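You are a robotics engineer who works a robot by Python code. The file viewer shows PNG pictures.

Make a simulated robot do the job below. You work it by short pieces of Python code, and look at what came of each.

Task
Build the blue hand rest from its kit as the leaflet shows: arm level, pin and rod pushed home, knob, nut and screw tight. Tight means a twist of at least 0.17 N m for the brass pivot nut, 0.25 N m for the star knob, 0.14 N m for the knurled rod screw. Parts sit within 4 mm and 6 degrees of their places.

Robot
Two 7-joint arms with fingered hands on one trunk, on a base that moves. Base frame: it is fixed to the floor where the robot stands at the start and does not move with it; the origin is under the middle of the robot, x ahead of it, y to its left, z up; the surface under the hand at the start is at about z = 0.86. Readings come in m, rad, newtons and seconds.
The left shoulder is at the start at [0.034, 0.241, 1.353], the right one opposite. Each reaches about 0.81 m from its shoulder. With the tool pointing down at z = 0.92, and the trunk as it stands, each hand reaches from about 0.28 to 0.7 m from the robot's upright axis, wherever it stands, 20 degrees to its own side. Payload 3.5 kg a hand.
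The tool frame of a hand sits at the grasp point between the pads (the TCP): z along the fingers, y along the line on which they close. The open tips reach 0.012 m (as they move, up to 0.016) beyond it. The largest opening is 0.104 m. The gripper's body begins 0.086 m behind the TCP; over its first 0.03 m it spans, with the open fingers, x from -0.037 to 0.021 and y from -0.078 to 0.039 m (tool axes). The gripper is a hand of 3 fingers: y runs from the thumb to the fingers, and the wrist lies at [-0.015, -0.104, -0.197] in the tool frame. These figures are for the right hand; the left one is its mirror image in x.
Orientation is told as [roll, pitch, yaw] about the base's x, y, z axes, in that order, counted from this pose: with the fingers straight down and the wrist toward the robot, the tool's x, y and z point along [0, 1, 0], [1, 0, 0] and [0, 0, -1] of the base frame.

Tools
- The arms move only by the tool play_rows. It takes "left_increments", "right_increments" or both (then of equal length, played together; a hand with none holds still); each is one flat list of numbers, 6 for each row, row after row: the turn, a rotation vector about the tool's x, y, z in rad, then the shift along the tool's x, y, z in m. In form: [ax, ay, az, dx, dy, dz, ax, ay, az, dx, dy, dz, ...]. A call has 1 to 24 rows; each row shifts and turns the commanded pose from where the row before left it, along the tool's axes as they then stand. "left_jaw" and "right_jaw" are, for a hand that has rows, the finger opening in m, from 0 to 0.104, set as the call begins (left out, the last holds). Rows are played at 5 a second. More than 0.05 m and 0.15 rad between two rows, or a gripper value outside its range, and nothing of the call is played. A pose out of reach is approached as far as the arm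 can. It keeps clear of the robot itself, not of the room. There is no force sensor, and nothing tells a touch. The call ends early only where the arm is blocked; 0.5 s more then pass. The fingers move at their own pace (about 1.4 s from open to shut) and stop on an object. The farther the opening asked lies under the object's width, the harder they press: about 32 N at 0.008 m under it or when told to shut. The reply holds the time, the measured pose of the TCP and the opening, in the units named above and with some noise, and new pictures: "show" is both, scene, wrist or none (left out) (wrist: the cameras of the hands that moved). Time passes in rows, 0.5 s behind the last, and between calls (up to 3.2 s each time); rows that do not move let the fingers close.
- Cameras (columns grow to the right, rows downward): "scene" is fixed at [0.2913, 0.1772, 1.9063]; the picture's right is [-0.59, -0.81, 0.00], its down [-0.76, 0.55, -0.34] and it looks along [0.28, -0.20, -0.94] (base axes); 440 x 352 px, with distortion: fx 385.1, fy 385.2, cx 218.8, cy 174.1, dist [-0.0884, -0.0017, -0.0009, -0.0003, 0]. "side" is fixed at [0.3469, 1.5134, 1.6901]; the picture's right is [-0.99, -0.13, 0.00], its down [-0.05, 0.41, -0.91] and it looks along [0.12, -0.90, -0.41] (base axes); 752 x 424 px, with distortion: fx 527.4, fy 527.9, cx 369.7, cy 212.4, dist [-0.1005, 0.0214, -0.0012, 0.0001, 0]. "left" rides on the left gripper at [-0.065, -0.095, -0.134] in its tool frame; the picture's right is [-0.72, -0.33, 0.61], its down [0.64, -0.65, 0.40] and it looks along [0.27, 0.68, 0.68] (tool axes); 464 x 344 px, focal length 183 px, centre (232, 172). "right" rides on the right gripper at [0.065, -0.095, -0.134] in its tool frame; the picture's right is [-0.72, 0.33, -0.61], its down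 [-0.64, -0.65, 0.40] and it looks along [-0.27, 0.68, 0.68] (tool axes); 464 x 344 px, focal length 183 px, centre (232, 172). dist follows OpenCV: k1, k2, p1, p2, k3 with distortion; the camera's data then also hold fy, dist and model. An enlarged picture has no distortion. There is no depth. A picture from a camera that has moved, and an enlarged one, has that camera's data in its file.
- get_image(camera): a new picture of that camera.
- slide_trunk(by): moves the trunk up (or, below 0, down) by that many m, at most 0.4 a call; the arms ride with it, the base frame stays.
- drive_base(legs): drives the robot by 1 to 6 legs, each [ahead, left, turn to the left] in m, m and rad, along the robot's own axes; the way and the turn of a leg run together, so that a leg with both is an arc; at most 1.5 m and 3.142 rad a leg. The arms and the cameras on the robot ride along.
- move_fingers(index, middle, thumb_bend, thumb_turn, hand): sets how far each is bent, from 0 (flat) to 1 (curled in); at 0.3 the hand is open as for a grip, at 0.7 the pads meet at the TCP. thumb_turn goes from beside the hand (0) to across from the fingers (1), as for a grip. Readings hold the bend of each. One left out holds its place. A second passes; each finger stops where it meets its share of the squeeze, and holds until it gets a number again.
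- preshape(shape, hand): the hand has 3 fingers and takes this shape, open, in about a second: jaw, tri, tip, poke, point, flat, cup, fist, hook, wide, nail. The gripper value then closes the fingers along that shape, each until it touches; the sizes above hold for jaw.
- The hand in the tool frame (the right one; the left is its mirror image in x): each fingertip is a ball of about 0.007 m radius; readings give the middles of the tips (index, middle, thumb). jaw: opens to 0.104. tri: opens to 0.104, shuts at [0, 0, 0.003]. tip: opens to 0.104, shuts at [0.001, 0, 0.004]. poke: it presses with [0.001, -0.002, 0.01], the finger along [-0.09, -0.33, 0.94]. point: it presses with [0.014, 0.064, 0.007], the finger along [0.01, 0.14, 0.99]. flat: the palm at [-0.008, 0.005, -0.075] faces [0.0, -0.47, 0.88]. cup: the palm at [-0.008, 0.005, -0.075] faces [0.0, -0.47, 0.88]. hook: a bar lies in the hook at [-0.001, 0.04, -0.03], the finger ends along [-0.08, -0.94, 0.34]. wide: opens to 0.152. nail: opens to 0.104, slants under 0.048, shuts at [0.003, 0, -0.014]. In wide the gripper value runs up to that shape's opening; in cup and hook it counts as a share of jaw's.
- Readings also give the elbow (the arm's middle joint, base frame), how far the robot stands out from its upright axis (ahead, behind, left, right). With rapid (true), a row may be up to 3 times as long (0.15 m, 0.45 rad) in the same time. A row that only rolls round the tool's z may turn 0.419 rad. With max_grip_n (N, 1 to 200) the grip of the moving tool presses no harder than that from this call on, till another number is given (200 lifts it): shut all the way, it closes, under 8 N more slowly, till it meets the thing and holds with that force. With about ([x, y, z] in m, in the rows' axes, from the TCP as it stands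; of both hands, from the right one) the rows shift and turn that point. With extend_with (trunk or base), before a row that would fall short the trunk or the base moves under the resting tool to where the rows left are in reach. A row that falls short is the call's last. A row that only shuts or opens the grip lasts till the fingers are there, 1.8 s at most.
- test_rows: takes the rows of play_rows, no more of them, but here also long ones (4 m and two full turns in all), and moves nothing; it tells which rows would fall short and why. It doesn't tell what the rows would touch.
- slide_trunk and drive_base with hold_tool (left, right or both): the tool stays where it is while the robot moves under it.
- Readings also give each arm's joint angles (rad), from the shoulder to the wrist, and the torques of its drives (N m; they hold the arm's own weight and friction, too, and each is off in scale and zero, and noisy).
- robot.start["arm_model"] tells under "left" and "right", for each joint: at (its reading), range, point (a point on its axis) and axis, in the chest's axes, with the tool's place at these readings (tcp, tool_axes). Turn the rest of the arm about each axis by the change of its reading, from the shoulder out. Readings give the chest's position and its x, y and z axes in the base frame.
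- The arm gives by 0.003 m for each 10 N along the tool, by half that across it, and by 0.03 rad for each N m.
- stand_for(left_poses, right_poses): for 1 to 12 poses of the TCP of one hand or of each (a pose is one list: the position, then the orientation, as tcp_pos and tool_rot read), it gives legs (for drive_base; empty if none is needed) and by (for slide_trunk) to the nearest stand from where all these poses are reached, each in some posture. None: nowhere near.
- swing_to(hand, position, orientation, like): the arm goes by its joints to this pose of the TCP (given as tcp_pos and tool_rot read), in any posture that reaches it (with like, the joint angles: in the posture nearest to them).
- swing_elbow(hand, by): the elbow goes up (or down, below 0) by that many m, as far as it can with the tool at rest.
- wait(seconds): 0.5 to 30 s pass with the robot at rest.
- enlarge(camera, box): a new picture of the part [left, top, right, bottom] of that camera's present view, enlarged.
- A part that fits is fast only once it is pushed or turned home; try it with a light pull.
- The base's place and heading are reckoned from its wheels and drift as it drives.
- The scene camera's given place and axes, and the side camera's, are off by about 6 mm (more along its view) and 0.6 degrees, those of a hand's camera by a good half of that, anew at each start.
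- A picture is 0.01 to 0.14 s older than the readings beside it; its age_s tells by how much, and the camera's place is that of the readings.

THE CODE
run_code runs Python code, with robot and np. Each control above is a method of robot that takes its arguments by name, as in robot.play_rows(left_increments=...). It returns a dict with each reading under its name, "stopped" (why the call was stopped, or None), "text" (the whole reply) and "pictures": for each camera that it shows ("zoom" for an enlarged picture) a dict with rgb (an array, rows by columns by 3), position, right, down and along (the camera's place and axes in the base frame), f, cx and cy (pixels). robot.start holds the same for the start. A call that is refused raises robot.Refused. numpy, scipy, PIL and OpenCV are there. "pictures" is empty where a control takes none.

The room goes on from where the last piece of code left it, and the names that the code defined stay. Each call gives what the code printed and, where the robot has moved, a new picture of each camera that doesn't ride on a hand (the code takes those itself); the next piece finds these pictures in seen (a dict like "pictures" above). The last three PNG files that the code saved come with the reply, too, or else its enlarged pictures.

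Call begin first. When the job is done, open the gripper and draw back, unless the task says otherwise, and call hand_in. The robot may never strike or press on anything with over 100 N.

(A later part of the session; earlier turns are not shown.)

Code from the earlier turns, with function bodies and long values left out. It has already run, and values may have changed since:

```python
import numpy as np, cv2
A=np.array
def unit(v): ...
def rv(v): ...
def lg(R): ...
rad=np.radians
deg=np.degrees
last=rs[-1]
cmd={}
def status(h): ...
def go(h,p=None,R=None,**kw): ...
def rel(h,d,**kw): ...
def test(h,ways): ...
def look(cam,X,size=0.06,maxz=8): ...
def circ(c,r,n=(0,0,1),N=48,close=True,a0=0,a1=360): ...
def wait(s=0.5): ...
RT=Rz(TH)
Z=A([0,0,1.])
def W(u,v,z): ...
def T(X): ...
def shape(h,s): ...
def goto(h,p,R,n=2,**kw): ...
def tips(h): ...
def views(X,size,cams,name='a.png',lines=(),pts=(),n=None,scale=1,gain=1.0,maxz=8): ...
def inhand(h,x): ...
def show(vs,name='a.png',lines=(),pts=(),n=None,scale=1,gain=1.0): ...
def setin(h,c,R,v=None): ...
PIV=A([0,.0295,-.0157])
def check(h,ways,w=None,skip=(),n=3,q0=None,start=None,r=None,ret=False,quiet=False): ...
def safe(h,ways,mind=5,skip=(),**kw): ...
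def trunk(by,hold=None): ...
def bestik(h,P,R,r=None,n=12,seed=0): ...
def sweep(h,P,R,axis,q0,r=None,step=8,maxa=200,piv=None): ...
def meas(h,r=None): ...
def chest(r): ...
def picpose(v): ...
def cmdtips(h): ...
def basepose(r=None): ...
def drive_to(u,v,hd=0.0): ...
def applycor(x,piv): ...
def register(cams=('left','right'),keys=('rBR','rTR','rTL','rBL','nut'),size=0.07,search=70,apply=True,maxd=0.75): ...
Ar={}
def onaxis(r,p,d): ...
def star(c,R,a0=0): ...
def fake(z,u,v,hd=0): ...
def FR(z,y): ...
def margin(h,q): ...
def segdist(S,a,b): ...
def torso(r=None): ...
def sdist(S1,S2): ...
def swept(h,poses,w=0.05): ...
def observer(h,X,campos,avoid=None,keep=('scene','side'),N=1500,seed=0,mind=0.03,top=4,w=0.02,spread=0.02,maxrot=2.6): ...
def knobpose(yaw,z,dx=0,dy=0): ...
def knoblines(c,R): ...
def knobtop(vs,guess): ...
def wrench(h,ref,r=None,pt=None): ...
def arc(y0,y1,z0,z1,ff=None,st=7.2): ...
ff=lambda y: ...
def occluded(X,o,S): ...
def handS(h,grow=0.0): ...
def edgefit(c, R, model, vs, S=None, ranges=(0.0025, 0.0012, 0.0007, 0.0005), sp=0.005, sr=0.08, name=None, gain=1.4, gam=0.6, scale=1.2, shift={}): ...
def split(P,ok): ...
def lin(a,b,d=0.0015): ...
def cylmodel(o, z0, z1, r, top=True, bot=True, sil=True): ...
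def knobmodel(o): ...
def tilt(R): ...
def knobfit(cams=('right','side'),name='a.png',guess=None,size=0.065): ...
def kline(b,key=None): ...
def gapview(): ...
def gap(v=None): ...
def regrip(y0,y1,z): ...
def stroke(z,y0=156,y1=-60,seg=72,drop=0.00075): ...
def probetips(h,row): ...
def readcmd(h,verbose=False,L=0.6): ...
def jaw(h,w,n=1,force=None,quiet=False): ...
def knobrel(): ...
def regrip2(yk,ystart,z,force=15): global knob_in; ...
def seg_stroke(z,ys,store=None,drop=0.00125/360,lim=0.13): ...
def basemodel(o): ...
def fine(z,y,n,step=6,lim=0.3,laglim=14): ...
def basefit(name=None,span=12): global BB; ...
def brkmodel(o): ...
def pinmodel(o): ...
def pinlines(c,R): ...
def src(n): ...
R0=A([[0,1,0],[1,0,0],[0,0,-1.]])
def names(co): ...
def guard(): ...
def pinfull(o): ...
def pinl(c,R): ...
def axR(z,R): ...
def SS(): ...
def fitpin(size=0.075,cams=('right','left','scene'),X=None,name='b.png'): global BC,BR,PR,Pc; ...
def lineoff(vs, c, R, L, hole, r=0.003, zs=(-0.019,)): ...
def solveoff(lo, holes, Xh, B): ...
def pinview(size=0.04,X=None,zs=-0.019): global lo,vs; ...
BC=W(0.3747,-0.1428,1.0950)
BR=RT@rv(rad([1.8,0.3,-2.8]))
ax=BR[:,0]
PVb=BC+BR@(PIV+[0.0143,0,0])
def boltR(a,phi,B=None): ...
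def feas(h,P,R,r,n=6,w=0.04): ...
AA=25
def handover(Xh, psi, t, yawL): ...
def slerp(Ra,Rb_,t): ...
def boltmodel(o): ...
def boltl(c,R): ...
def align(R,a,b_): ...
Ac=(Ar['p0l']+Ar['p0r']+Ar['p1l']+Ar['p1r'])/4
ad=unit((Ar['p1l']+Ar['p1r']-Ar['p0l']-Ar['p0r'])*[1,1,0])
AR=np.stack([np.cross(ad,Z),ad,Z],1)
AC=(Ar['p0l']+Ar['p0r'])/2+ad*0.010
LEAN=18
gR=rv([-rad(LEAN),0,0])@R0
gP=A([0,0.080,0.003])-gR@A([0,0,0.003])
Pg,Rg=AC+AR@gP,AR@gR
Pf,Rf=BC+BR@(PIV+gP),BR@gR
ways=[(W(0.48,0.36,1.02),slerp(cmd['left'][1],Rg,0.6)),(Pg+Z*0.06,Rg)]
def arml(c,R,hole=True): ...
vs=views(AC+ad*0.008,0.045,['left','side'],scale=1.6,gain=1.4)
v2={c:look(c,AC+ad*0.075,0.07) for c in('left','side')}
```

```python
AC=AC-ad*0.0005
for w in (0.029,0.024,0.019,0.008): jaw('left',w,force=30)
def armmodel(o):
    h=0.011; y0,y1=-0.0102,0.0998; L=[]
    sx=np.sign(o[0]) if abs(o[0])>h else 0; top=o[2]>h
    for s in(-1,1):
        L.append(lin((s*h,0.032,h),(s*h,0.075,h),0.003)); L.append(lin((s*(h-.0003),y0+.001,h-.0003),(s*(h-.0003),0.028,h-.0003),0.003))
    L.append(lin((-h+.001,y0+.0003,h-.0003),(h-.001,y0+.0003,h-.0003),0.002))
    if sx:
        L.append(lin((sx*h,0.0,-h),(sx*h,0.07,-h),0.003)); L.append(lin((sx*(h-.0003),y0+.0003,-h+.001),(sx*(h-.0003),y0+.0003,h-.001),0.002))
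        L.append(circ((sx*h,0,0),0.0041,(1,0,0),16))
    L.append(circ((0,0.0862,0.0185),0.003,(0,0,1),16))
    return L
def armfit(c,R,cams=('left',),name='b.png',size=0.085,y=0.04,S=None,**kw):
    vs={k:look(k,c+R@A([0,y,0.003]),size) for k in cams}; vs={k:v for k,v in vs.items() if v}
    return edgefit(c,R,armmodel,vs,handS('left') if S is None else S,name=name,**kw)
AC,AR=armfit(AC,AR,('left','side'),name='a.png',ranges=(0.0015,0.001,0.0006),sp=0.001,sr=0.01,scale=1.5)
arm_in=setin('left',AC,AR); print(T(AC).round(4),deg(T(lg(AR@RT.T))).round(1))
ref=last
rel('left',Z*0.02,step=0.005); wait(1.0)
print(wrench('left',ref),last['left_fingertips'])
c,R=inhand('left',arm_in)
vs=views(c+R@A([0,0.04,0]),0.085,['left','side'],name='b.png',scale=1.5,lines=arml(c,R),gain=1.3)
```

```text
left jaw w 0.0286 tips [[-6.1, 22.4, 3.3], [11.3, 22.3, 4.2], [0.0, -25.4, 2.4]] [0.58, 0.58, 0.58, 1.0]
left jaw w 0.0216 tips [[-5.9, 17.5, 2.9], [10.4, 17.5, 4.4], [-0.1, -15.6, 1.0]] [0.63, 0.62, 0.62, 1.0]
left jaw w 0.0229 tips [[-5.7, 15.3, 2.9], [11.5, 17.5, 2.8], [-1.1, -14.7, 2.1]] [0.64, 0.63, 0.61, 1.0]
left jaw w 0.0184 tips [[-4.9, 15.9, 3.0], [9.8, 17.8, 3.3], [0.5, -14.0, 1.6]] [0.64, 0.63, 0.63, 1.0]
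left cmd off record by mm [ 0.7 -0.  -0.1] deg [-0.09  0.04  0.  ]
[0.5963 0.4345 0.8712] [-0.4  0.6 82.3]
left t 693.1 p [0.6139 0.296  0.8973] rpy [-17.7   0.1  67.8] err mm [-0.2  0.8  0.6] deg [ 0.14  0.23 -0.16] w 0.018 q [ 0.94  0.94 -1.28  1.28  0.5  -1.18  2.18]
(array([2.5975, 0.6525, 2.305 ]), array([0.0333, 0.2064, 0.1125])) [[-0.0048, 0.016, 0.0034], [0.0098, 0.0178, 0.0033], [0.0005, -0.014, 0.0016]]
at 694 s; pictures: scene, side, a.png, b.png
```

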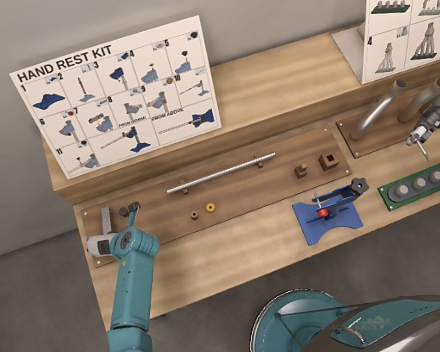

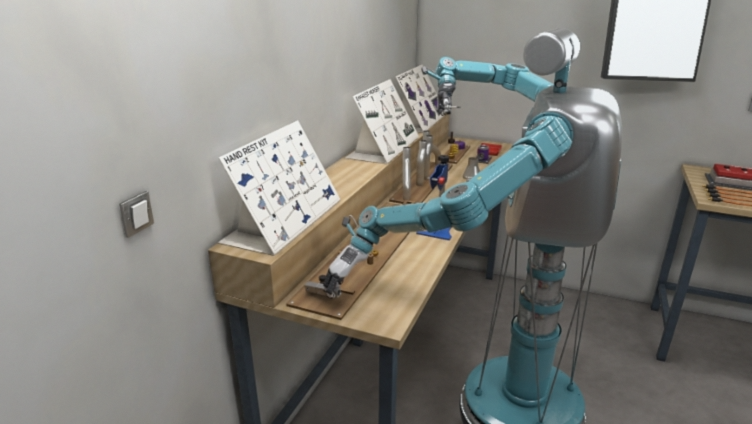

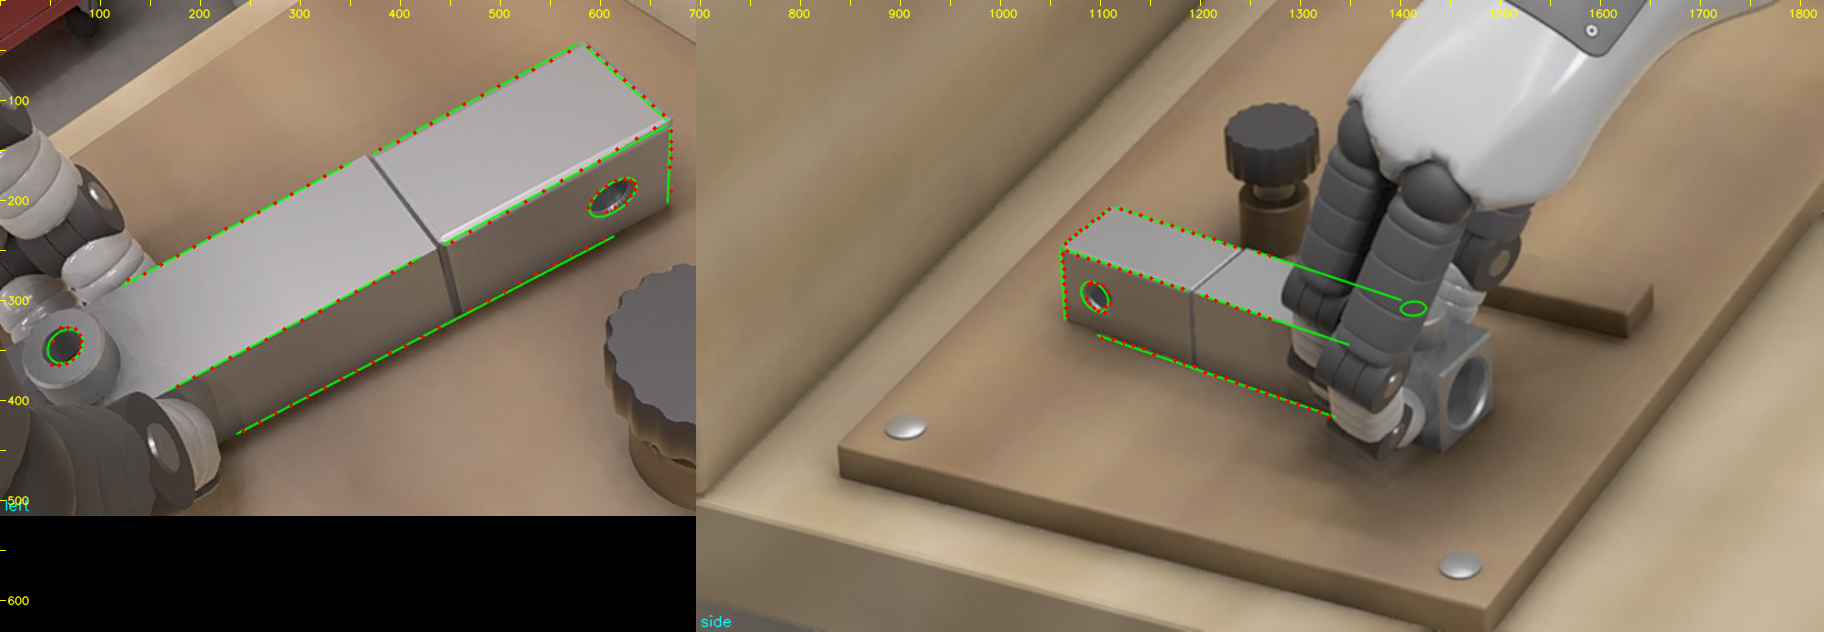

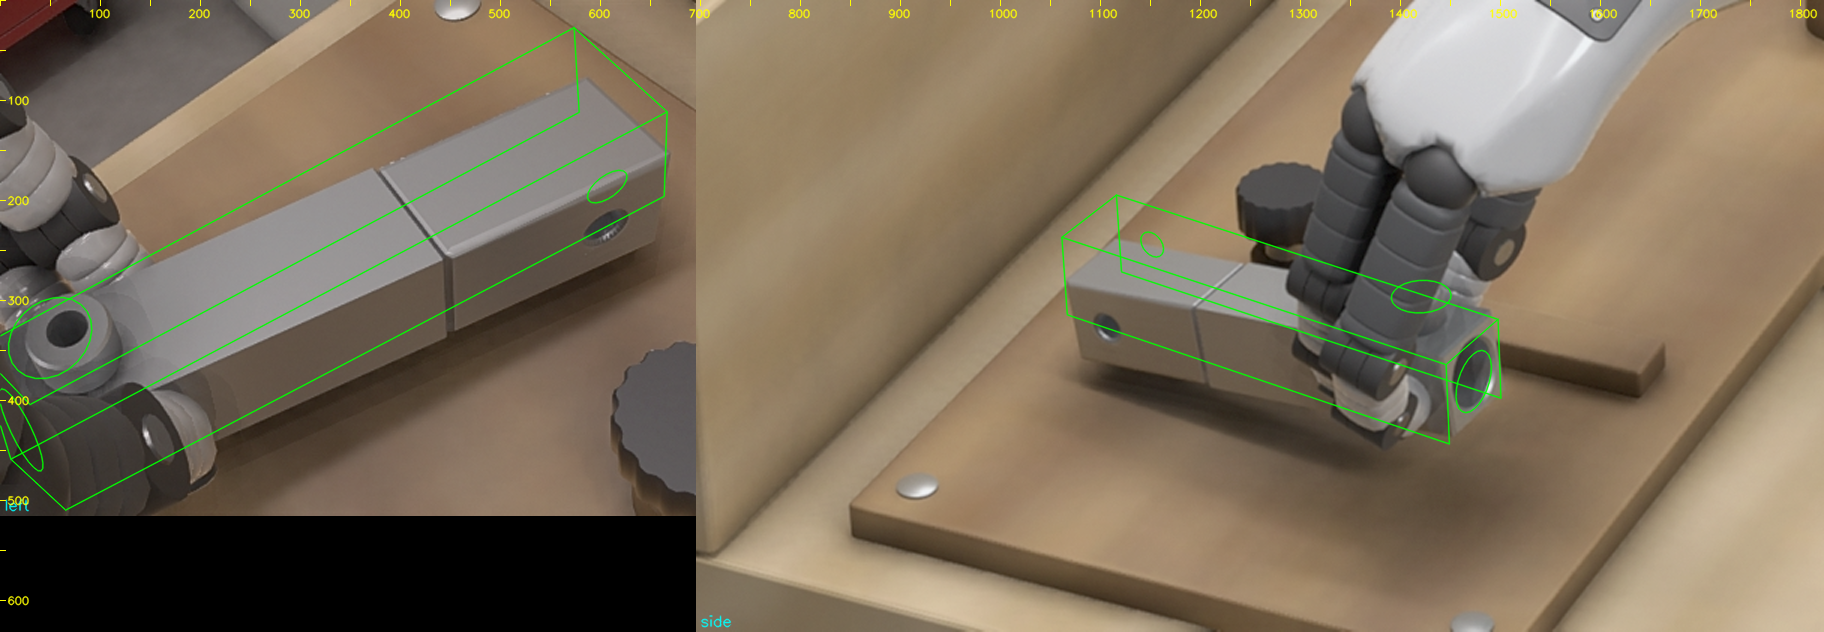

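```python
def pivotabout(c,R,y,a):
    p=c+R@A([0,y,0]); Q=rv(R[:,0]*rad(a)); return p+Q@(c-p),Q@R
c,R=pivotabout(*inhand('left',arm_in),0.08,9)
for i in range(2):
    c,R=armfit(c,R,('left','side'),name='a.png',ranges=(0.0025,0.0015,0.001,0.0006),scale=1.5)
    print(last['clock'],T(c).round(4),'pitch',deg(np.arcsin(R[2,1])).round(2),'roll',deg(np.arcsin(R[2,0])).round(2),last['left_fingertips'])
    if i==0: wait(3)
```

```text
694.1 [0.5962 0.4357 0.8804] pitch 7.29 roll -2.09 [[-0.0048, 0.016, 0.0034], [0.0098, 0.0178, 0.0033], [0.0005, -0.014, 0.0016]]
697.1 [0.5964 0.432  0.8816] pitch 6.55 roll -1.01 [[-0.0073, 0.0149, 0.0039], [0.0098, 0.0178, 0.0033], [0.0003, -0.0149, 0.002]]
at 697 s; pictures: scene, side, a.png
```

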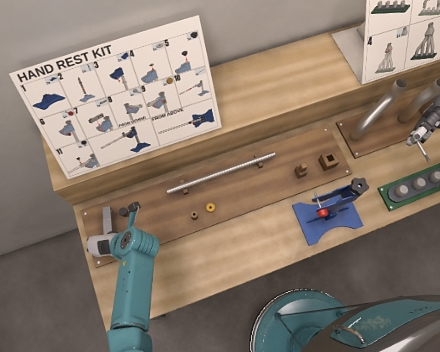

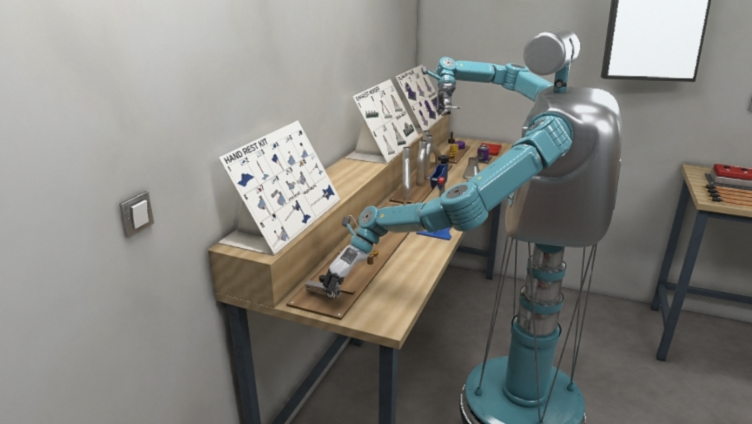

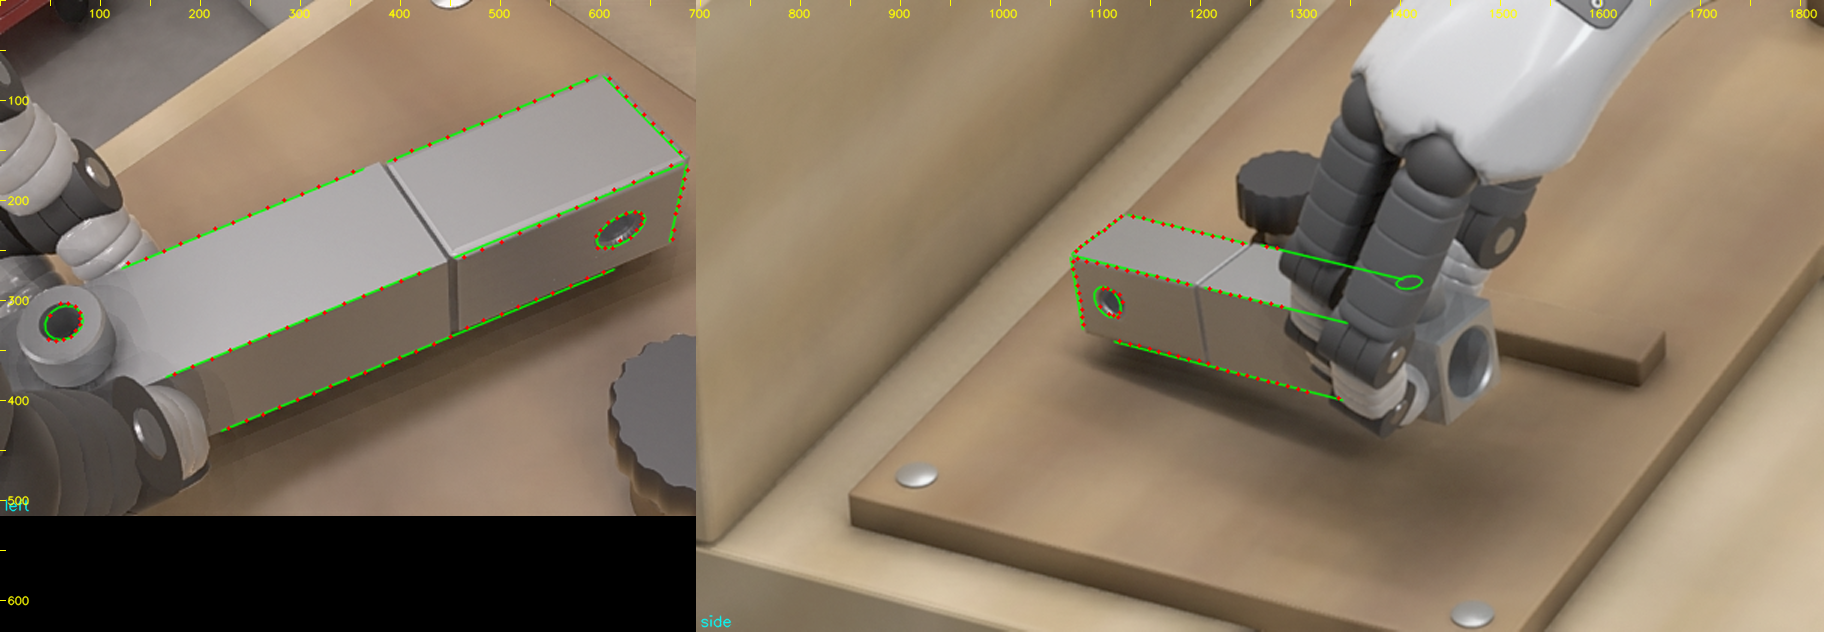

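```python
for i in range(4):
    wait(2.5)
    c,R=armfit(c,R,('left','side'),name=None,ranges=(0.0025,0.0015,0.001,0.0006))
    print(last['clock'],T(c).round(4),'pitch',deg(np.arcsin(R[2,1])).round(2),'roll',deg(np.arcsin(R[2,0])).round(2),last['left_fingertips'],last['right_fingertips'])
```

```text
699.6 [0.5975 0.4358 0.8813] pitch 6.96 roll -1.87 [[-0.0073, 0.0161, 0.0043], [0.0107, 0.0158, 0.0034], [-0.0015, -0.0154, 0.0017]] [[0.0012, 0.0123, 0.0042], [-0.0078, -0.0029, -0.0587], [0.0015, -0.014, 0.0009]]
702.1 [0.5959 0.4369 0.8809] pitch 7.59 roll 2.65 [[-0.0153, 0.0108, 0.0018], [0.01, 0.018, 0.0037], [0.0031, -0.016, 0.0024]] [[0.0012, 0.0123, 0.0042], [-0.0078, -0.0029, -0.0587], [0.0015, -0.014, 0.0009]]
704.6 [0.5954 0.4384 0.8804] pitch 10.2 roll 2.02 [[-0.0006, 0.0166, 0.0028], [0.011, 0.0116, 0.0022], [-0.0062, -0.0154, 0.0018]] [[0.0012, 0.011, 0.0042], [-0.0078, -0.0029, -0.0587], [-0.001, -0.0142, 0.0022]]
707.1 [0.5967 0.4382 0.8794] pitch 11.67 roll 5.26 [[-0.0103, 0.0137, 0.0029], [0.01, 0.015, 0.0031], [-0.0031, -0.0169, 0.0013]] [[0.0006, 0.0116, 0.0038], [-0.0078, -0.0029, -0.0587], [0.0008, -0.014, 0.0041]]
at 707 s; pictures: scene, side, 1564_zoom.png, 1566_zoom.png, 1567_zoom.png
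```

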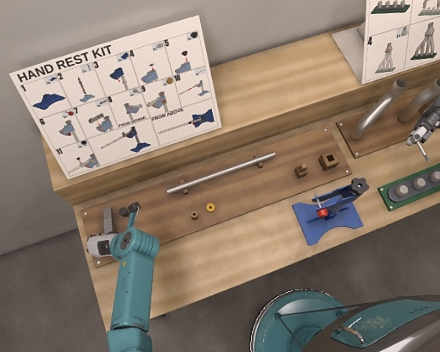

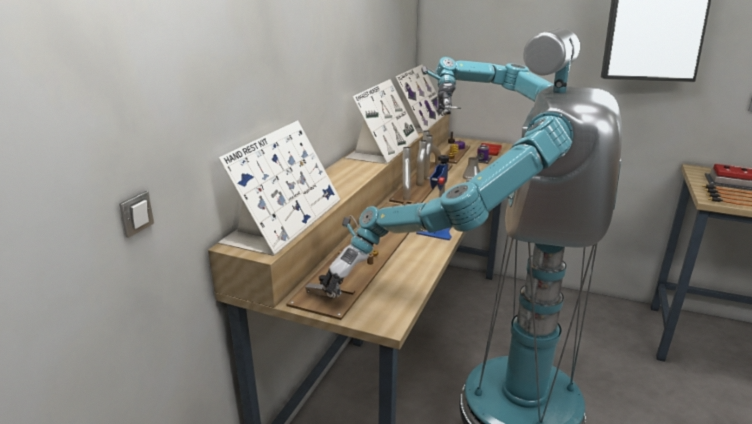

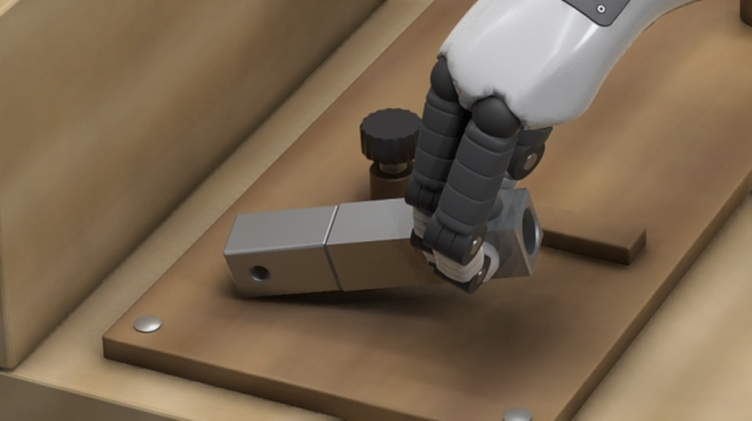

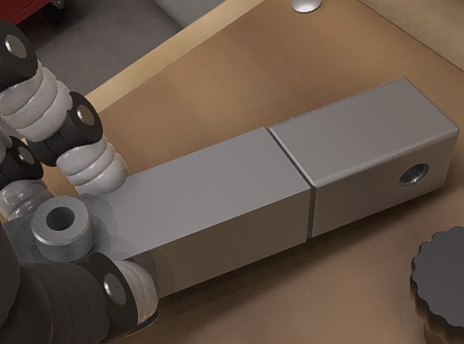

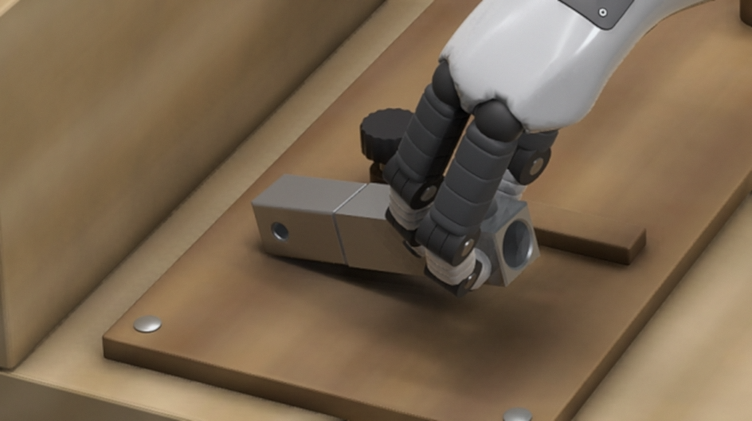

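```python
rel('left',-Z*0.019,step=0.005,max_grip_n=14)
for i in range(2):
    wait(1.0); print(last['left_width'],last['left_fingertips'])
vs=views(AC+ad*0.04,0.10,['left','side'],name='a.png',scale=1.5,gain=1.3,lines=arml(AC,AR))
```

```text
left t 708.4 p [0.6141 0.2979 0.8792] rpy [-18.3   0.2  68. ] err mm [-0.   2.7  1.5] deg [-0.18 -0.25  0.07] w 0.0196 q [ 0.92  0.92 -1.28  1.23  0.48 -1.13  2.21]
0.0187 [[-0.0035, 0.016, 0.003], [0.01, 0.015, 0.0031], [-0.0015, -0.0158, 0.0036]]
0.018 [[-0.006, 0.0151, 0.0035], [0.0102, 0.0166, 0.0042], [-0.0011, -0.0162, 0.0029]]
at 710 s; pictures: scene, side, a.png
```

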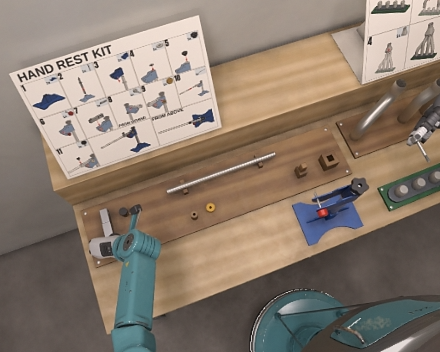

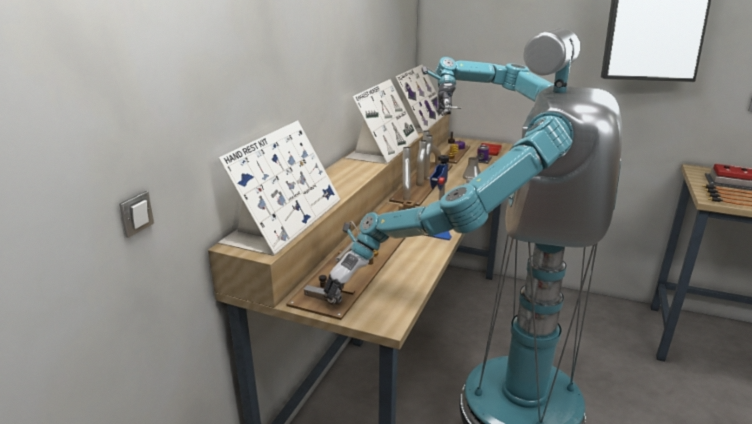

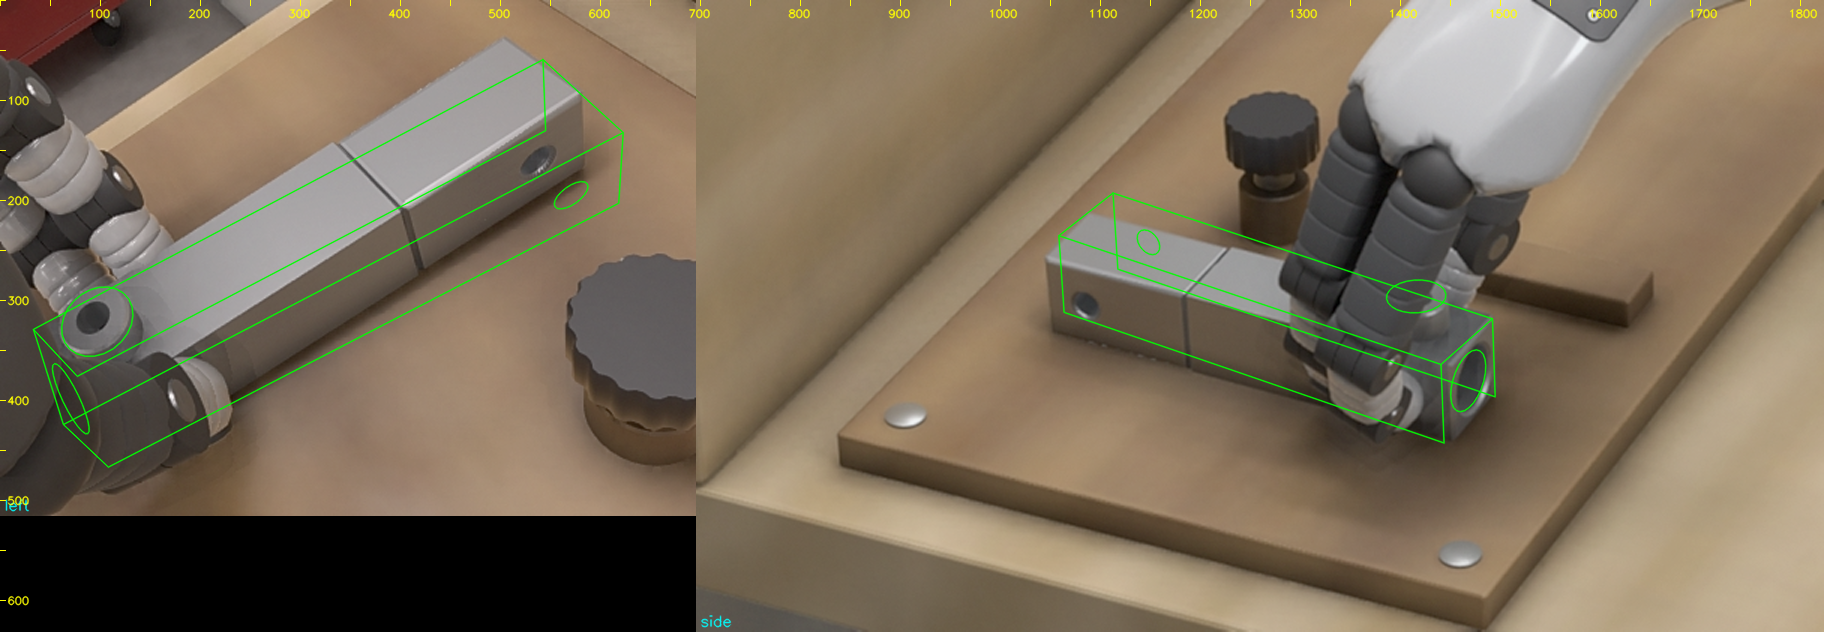

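```python
jaw('left',0.026); jaw('left',0.036)
p=AC+ad*0.08; Q=rv(Z*rad(7)); c,R=p+Q@(AC-p),Q@AR
c,R=armfit(c,R,('left','side'),name='a.png',ranges=(0.004,0.003,0.002,0.0012,0.0007),scale=1.5)
print(T(c).round(4),deg(T(lg(R@RT.T))).round(1))
```

```text
left jaw w 0.0255 tips [[-6.3, 19.1, 4.2], [11.4, 20.0, 3.9], [-0.5, -20.5, 2.8]] [0.61, 0.6, 0.6, 1.0]
left cmd off record by mm [-0.7  0.   0.2] deg [-0.01  0.    0.04]
left jaw w 0.0346 tips [[-5.4, 25.2, 3.7], [11.3, 24.7, 5.0], [-0.3, -25.2, 3.1]] [0.56, 0.56, 0.56, 1.0]
[0.5958 0.4431 0.8711] [ 0.1  0.3 87.8]
at 712 s; pictures: scene, side, a.png
```

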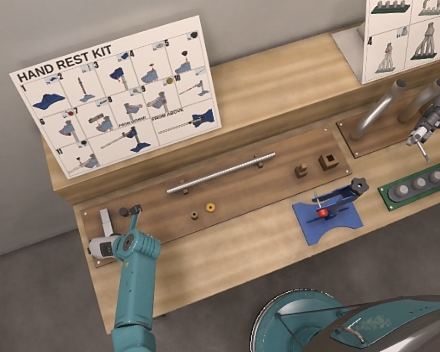

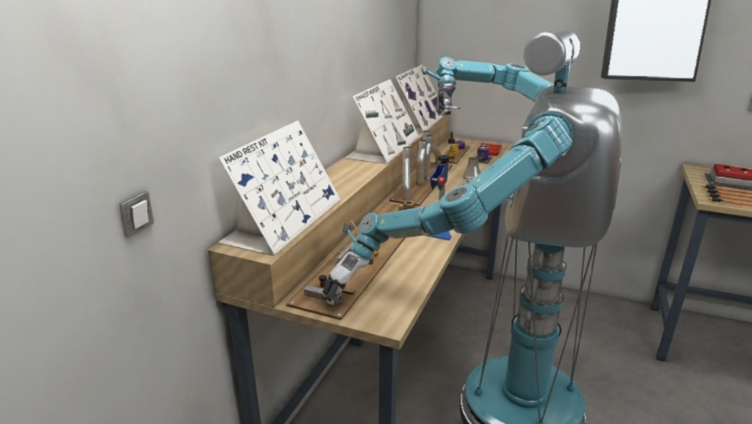

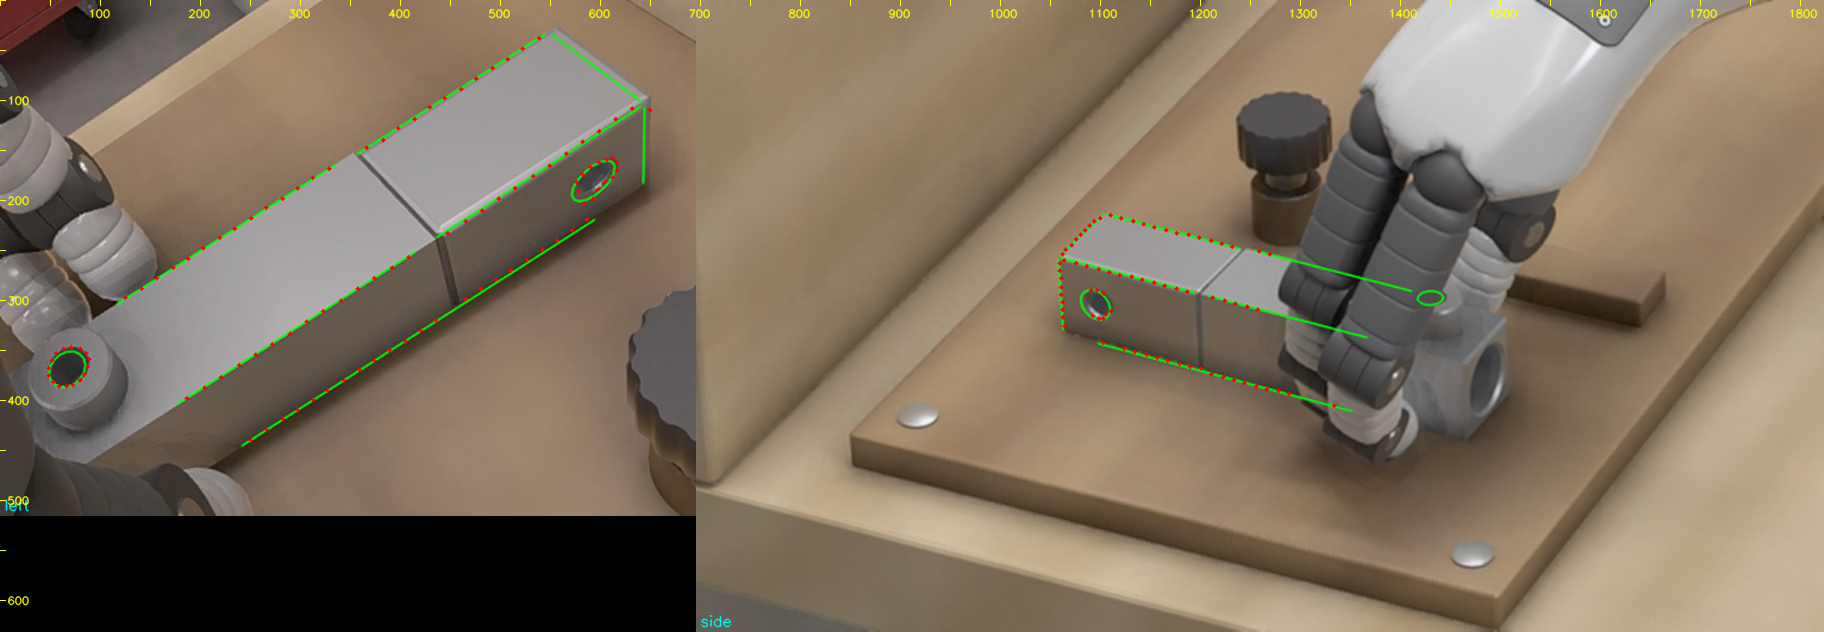

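```python
AC=c.copy(); AC[2]=0.871; ad=unit(R[:,1]*[1,1,0]); AR=np.stack([np.cross(ad,Z),ad,Z],1); AC=AC-ad*0.0005
rel('left',Z*0.045,step=0.015,quiet=True); shape('left','tri'); jaw('left',0.036,force=200)
gP=A([-0.0005,0.080,0.0025])-gR@A([0,0,0.003]); Pg,Rg=AC+AR@gP,AR@gR
go('left',Pg+Z*0.025,Rg,quiet=True); goto('left',Pg,Rg,step=0.012)
for w in (0.029,0.024,0.020,0.0165): jaw('left',w)
c,R=armfit(AC,AR,('left','side'),name=None,ranges=(0.002,0.0012,0.0007)); arm_in=setin('left',c,R)
rel('left',Z*0.02,step=0.005)
c,R=pivotabout(*inhand('left',arm_in),0.08,4)
def armrep(c,R): print(last['clock'],T(c).round(4),'pitch',deg(np.arcsin(R[2,1])).round(2),'roll',deg(np.arcsin(R[2,0])).round(2),'yaw',deg(np.arctan2(-T(R[:,1])[0],T(R[:,1])[1])).round(2),(A(last['left_fingertips'])*1000).round(1).tolist())
for i in range(3):
    c,R=armfit(c,R,('left','side'),name='a.png',ranges=(0.005,0.003,0.002,0.0012,0.0007),scale=1.5); armrep(c,R)
    if i<2: wait(1.5)
```

```text
left tri w 0.0346 tips [[-8.9, 24.4, 4.2], [9.0, 25.2, 4.1], [0.1, -23.8, 2.9]] [0.56, 0.57, 0.57, 1.0]
left at [0.5154 0.4453 0.876 ] off mm [ 0.  -0.3 -0.4] deg [-0.26 -0.19  0.13] q [ 0.92  0.88 -1.28  1.2   0.48 -1.19  2.26]
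left tri w 0.0289 tips [[-8.4, 22.0, 3.9], [9.5, 22.4, 4.2], [0.0, -23.3, 3.5]] [0.58, 0.58, 0.58, 1.0]
left cmd off record by mm [0.1 0.6 0.5] deg [-0.01 -0.03 -0.  ]
left tri w 0.0225 tips [[-9.5, 19.5, 4.7], [9.0, 18.6, 3.9], [-0.1, -19.8, 3.4]] [0.6, 0.6, 0.61, 1.0]
left tri w 0.0208 tips [[-9.1, 15.9, 4.3], [9.1, 17.2, 2.8], [0.2, -16.4, 2.2]] [0.63, 0.63, 0.62, 1.0]
left cmd off record by mm [-0.6 -0.1 -0.5] deg [ 0.   -0.   -0.01]
left tri w 0.0202 tips [[-9.1, 15.9, 4.3], [8.6, 15.7, 2.6], [0.2, -16.4, 2.2]] [0.63, 0.63, 0.62, 1.0]
left t 722.8 p [0.6153 0.299  0.8966] rpy [-17.9   0.   73. ] err mm [1.7 2.1 1. ] deg [ 0.04  0.12 -0.03] w 0.0191 q [ 0.94  0.91 -1.26  1.25  0.5  -1.24  2.24]
722.8 [0.5967 0.4388 0.8793] pitch 10.32 roll 0.32 yaw 85.08 [[-9.1, 15.9, 4.3], [8.6, 15.7, 2.6], [0.2, -16.4, 2.2]]
724.3 [0.5968 0.4391 0.8792] pitch 10.64 roll -0.1 yaw 85.6 [[-9.1, 15.9, 4.3], [9.2, 16.4, 4.2], [0.2, -16.4, 2.2]]
725.8 [0.5967 0.4388 0.8791] pitch 10.29 roll 0.31 yaw 85.48 [[-9.1, 15.9, 4.3], [9.2, 16.4, 4.2], [-0.3, -17.4, 2.9]]
at 726 s; pictures: scene, side, a.png
```

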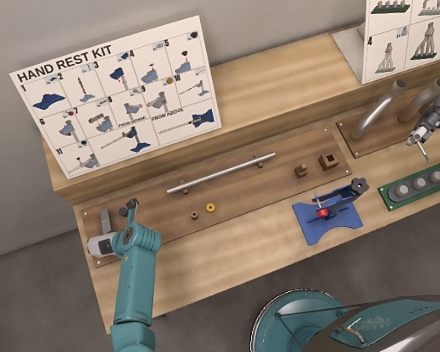

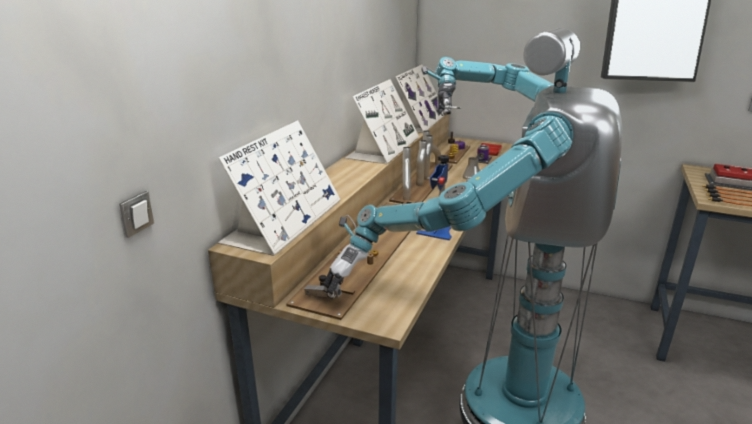

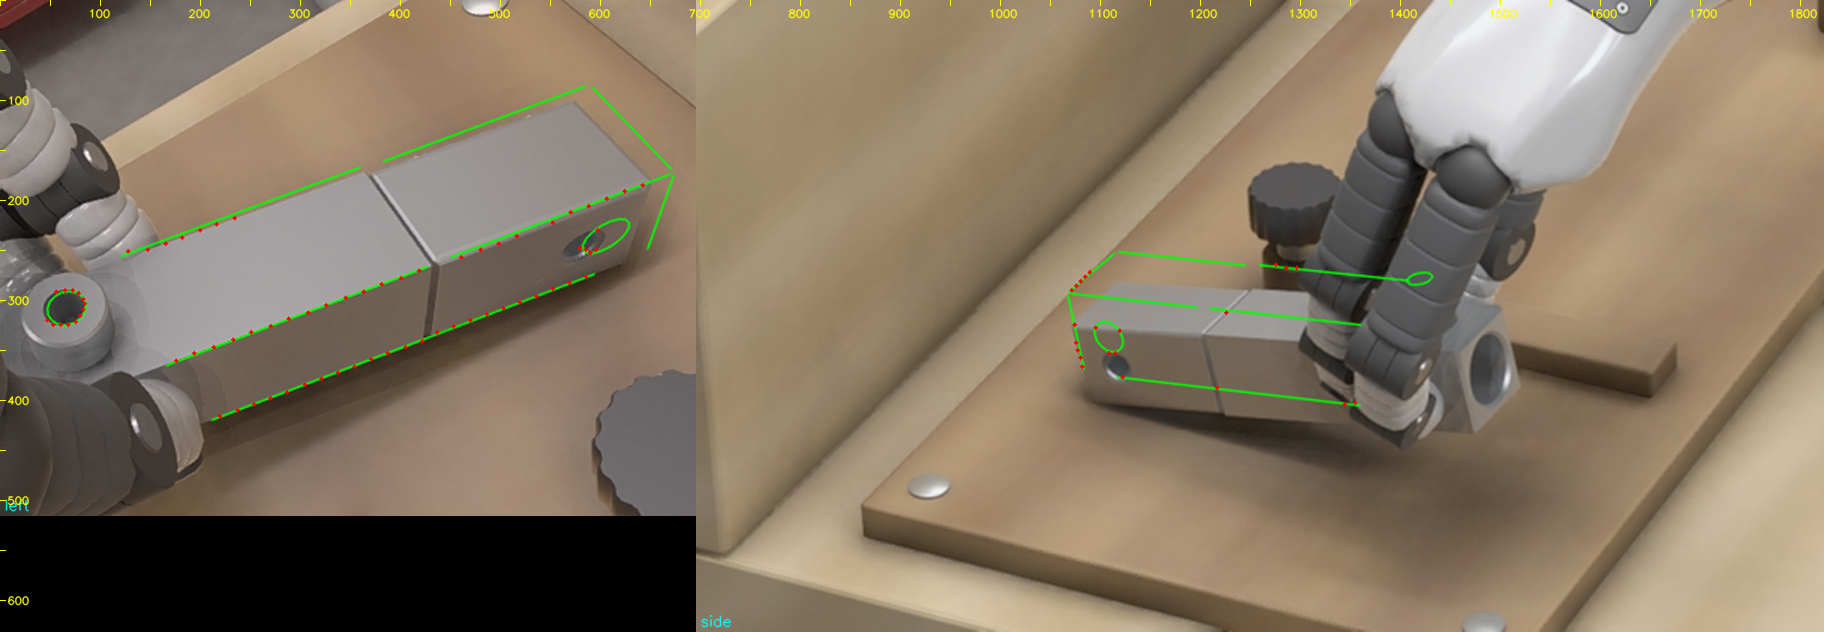

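```python
rel('left',-Z*0.020,step=0.005,quiet=True)
jaw('left',0.026); jaw('left',0.036)
rel('left',Z*0.035,step=0.012,quiet=True)
c,R=armfit(AC,AR,('left','side'),name='a.png',ranges=(0.004,0.003,0.002,0.0012,0.0007),scale=1.5); armrep(c,R)
AC=c.copy(); AC[2]=0.871; ad=unit(R[:,1]*[1,1,0]); AR=np.stack([np.cross(ad,Z),ad,Z],1)
gR=R0.copy(); gP=A([0,0.044,0.0068])-gR@A([0,0,0.0033]); Pg,Rg=AC+AR@gP,AR@gR
ways=[(Pg+Z*0.035,Rg),(Pg,Rg)]
print(test('left',ways)); check('left',ways,skip=('armp',),n=4,w=0.036)
Pf,Rf=BC+BR@(PIV+gP),BR@gR
for zc in (1.31,1.38,1.44):
    r=fake(zc,-0.018,-0.065,0); print(zc,feas('left',Pf,Rf,r),feas('right',PVb+ax*0.065,boltR(AA,0),r),feas('right',PVb+ax*0.007,boltR(AA,0),r))
```

```text
left tri w 0.0246 tips [[-9.2, 20.0, 3.5], [9.3, 19.7, 3.9], [-0.7, -20.3, 3.1]] [0.6, 0.6, 0.61, 1.0]
left tri w 0.0336 tips [[-8.1, 25.6, 4.0], [8.3, 25.1, 3.9], [0.1, -26.3, 3.2]] [0.56, 0.56, 0.57, 1.0]
left cmd off record by mm [ 0.6 -0.6  0.2] deg [ 0.08  0.03 -0.06]
729.8 [0.5972 0.4409 0.8706] pitch 0.21 roll -0.03 yaw 86.2 [[-8.1, 25.6, 4.0], [8.3, 25.1, 3.9], [0.1, -26.3, 3.2]]
every row is in reach
left fingertips at the last pose, as now bent (base frame): [[0.669, 0.306, 0.877], [0.652, 0.311, 0.877], [0.644, 0.26, 0.878]]
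clear [(6, ('fingers', 'screw'), '5/5'), (11, ('fingers', 'mat'), '5/5'), (20, ('fingers', 'table'), '5/5'), (25, ('fingers', 'blk2'), '5/5')] ik err 0.2 q [ 1.18  0.36 -1.31  0.2   0.69 -1.1   1.62]
1.31 (0.06, [1.26, 0.21, -1.32, 2.08, 0.66, -1.95, 1.49], (54, 'palm', 'knobtop')) (0.77, [1.37, 0.58, -1.59, 1.2, -0.72, 1.24, -1.62], (76, 'palm', 'knobtop')) (0.87, [1.26, 0.74, -1.47, 1.55, -0.88, 1.13, -1.44], (30, 'palm', 'brk'))
1.38 (0.13, [0.94, 0.2, -1.25, 2.01, 0.33, -1.88, 1.29], (54, 'palm', 'knobtop')) (0.75, [1.23, 0.47, -1.59, 0.96, -0.73, 1.26, -1.79], (76, 'palm', 'knobtop')) (0.89, [1.13, 0.65, -1.5, 1.36, -0.88, 1.12, -1.62], (30, 'palm', 'brk'))
1.44 (0.27, [0.77, 0.21, -1.26, 1.91, 0.17, -1.73, 1.23], (54, 'palm', 'knobtop')) (0.56, [1.11, 0.29, -1.58, 0.6, -0.73, 1.35, -1.98], (76, 'palm', 'knobtop')) (0.87, [1.02, 0.54, -1.5, 1.13, -0.88, 1.13, -1.78], (30, 'palm', 'brk'))
at 730 s; pictures: scene, side, a.png
```

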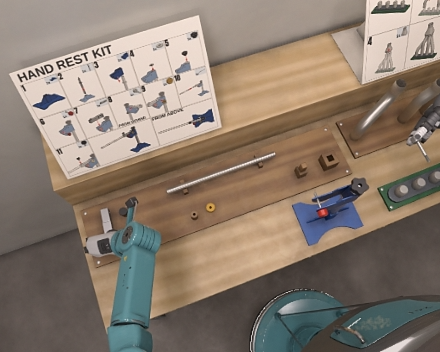

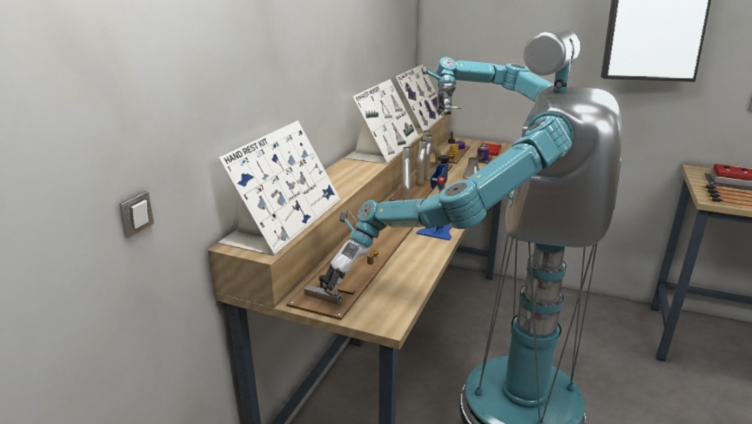

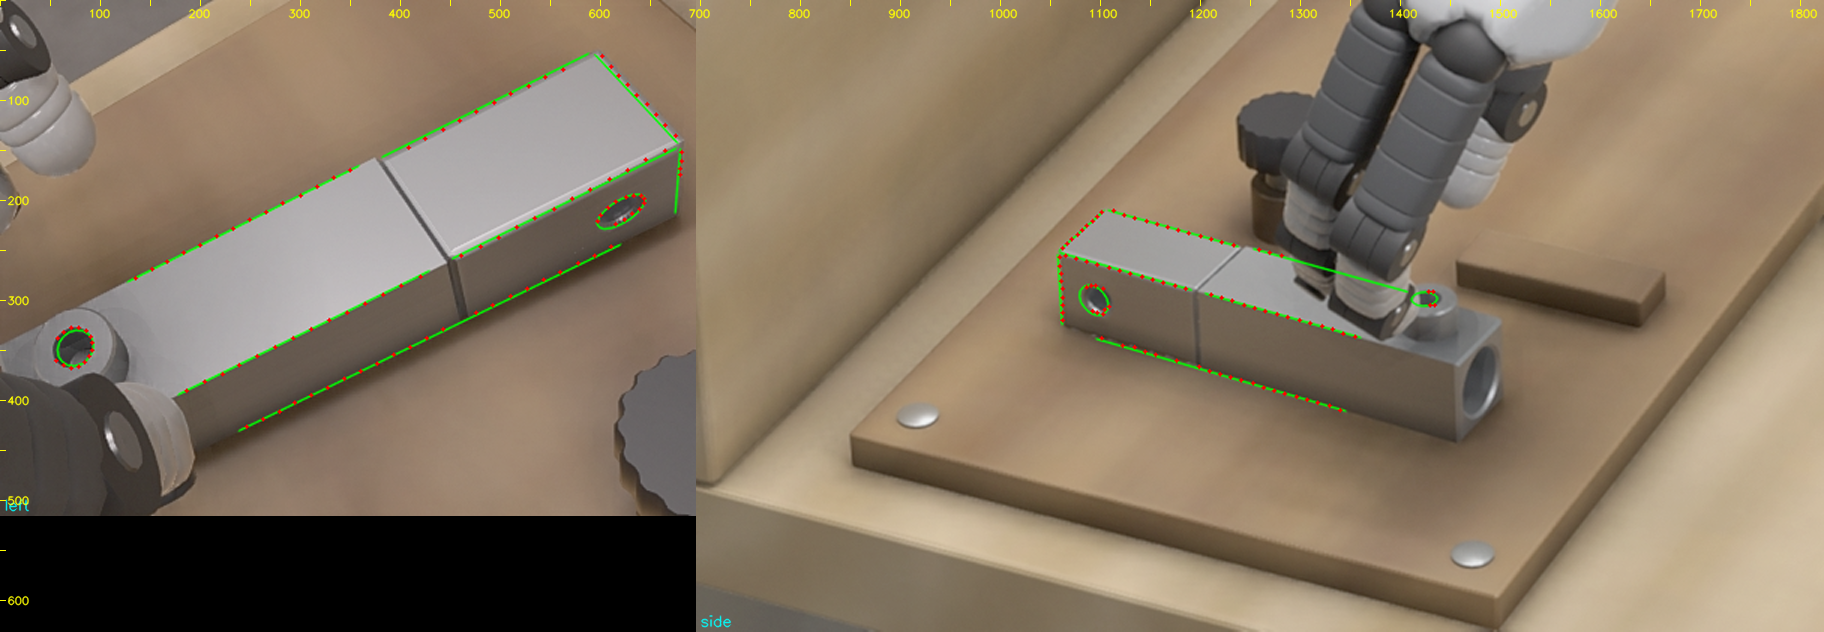

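```python
rel('left',Z*0.055,step=0.02,quiet=True); trunk(-0.045)
LEAN=5; gR=rv([-rad(LEAN),0,0])@R0; gP=A([-0.0003,0.045,0.0066])-gR@A([0,0,0.0033]); Pg,Rg=AC+AR@gP,AR@gR
jaw('left',0.033)
safe('left',[(Pg+Z*0.03,Rg)],mind=5,step=0.015)
check('left',[(Pg,Rg)],skip=('armp',),n=4)
goto('left',Pg,Rg,step=0.01)
c,R=armfit(AC,AR,('left','side'),name='a.png',ranges=(0.002,0.0012,0.0007),scale=1.5,y=0.035,size=0.08); armrep(c,R)
print([(R.T@(t-c)*1000).round(1) for t in tips('left')])
```

```text
chest [-0.0016, -0.0622, 1.266]
left tri w 0.033 tips [[-8.5, 23.5, 4.2], [8.8, 22.6, 4.0], [0.4, -25.0, 2.9]] [0.57, 0.57, 0.58, 1.0]
clear [(11, ('fingers', 'armp'), '2/2'), (20, ('fingers', 'screw'), '2/2'), (40, ('fingers', 'mat'), '2/2')] ik err 0.0 q [ 0.92  0.63 -0.62  1.03  0.2  -1.55  1.62]
left t 733.6 p [0.6499 0.2846 0.9106] rpy [-4.9  0.2 71.3] err mm [ 1.6 -0.1 -0.3] deg [-0.12  0.18  0.18] w 0.033 q [ 0.93  0.62 -0.61  1.    0.19 -1.54  1.61]
clear [(8, ('fingers', 'screw'), '2/2'), (10, ('fingers', 'mat'), '2/2'), (19, ('fingers', 'table'), '2/2'), (25, ('fingers', 'blk2'), '2/2')] ik err 0.0 q [ 0.9   0.59 -0.62  0.95  0.18 -1.47  1.63]
left at [0.5524 0.4433 0.8814] off mm [ 0.4 -0.2  0.5] deg [-0.18 -0.08 -0.13] q [ 0.9   0.59 -0.61  0.95  0.18 -1.47  1.63]
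735.1 [0.5968 0.4412 0.8712] pitch 0.0 roll 0.09 yaw 86.11 [[-8.5, 23.5, 4.2], [8.8, 24.1, 4.1], [0.4, -25.0, 2.9]]
[array([22.7, 35.7,  6.6]), array([23.3, 53. ,  5.2]), array([-25.8,  44.8,   7.3])]
at 735 s; pictures: scene, side, a.png
```

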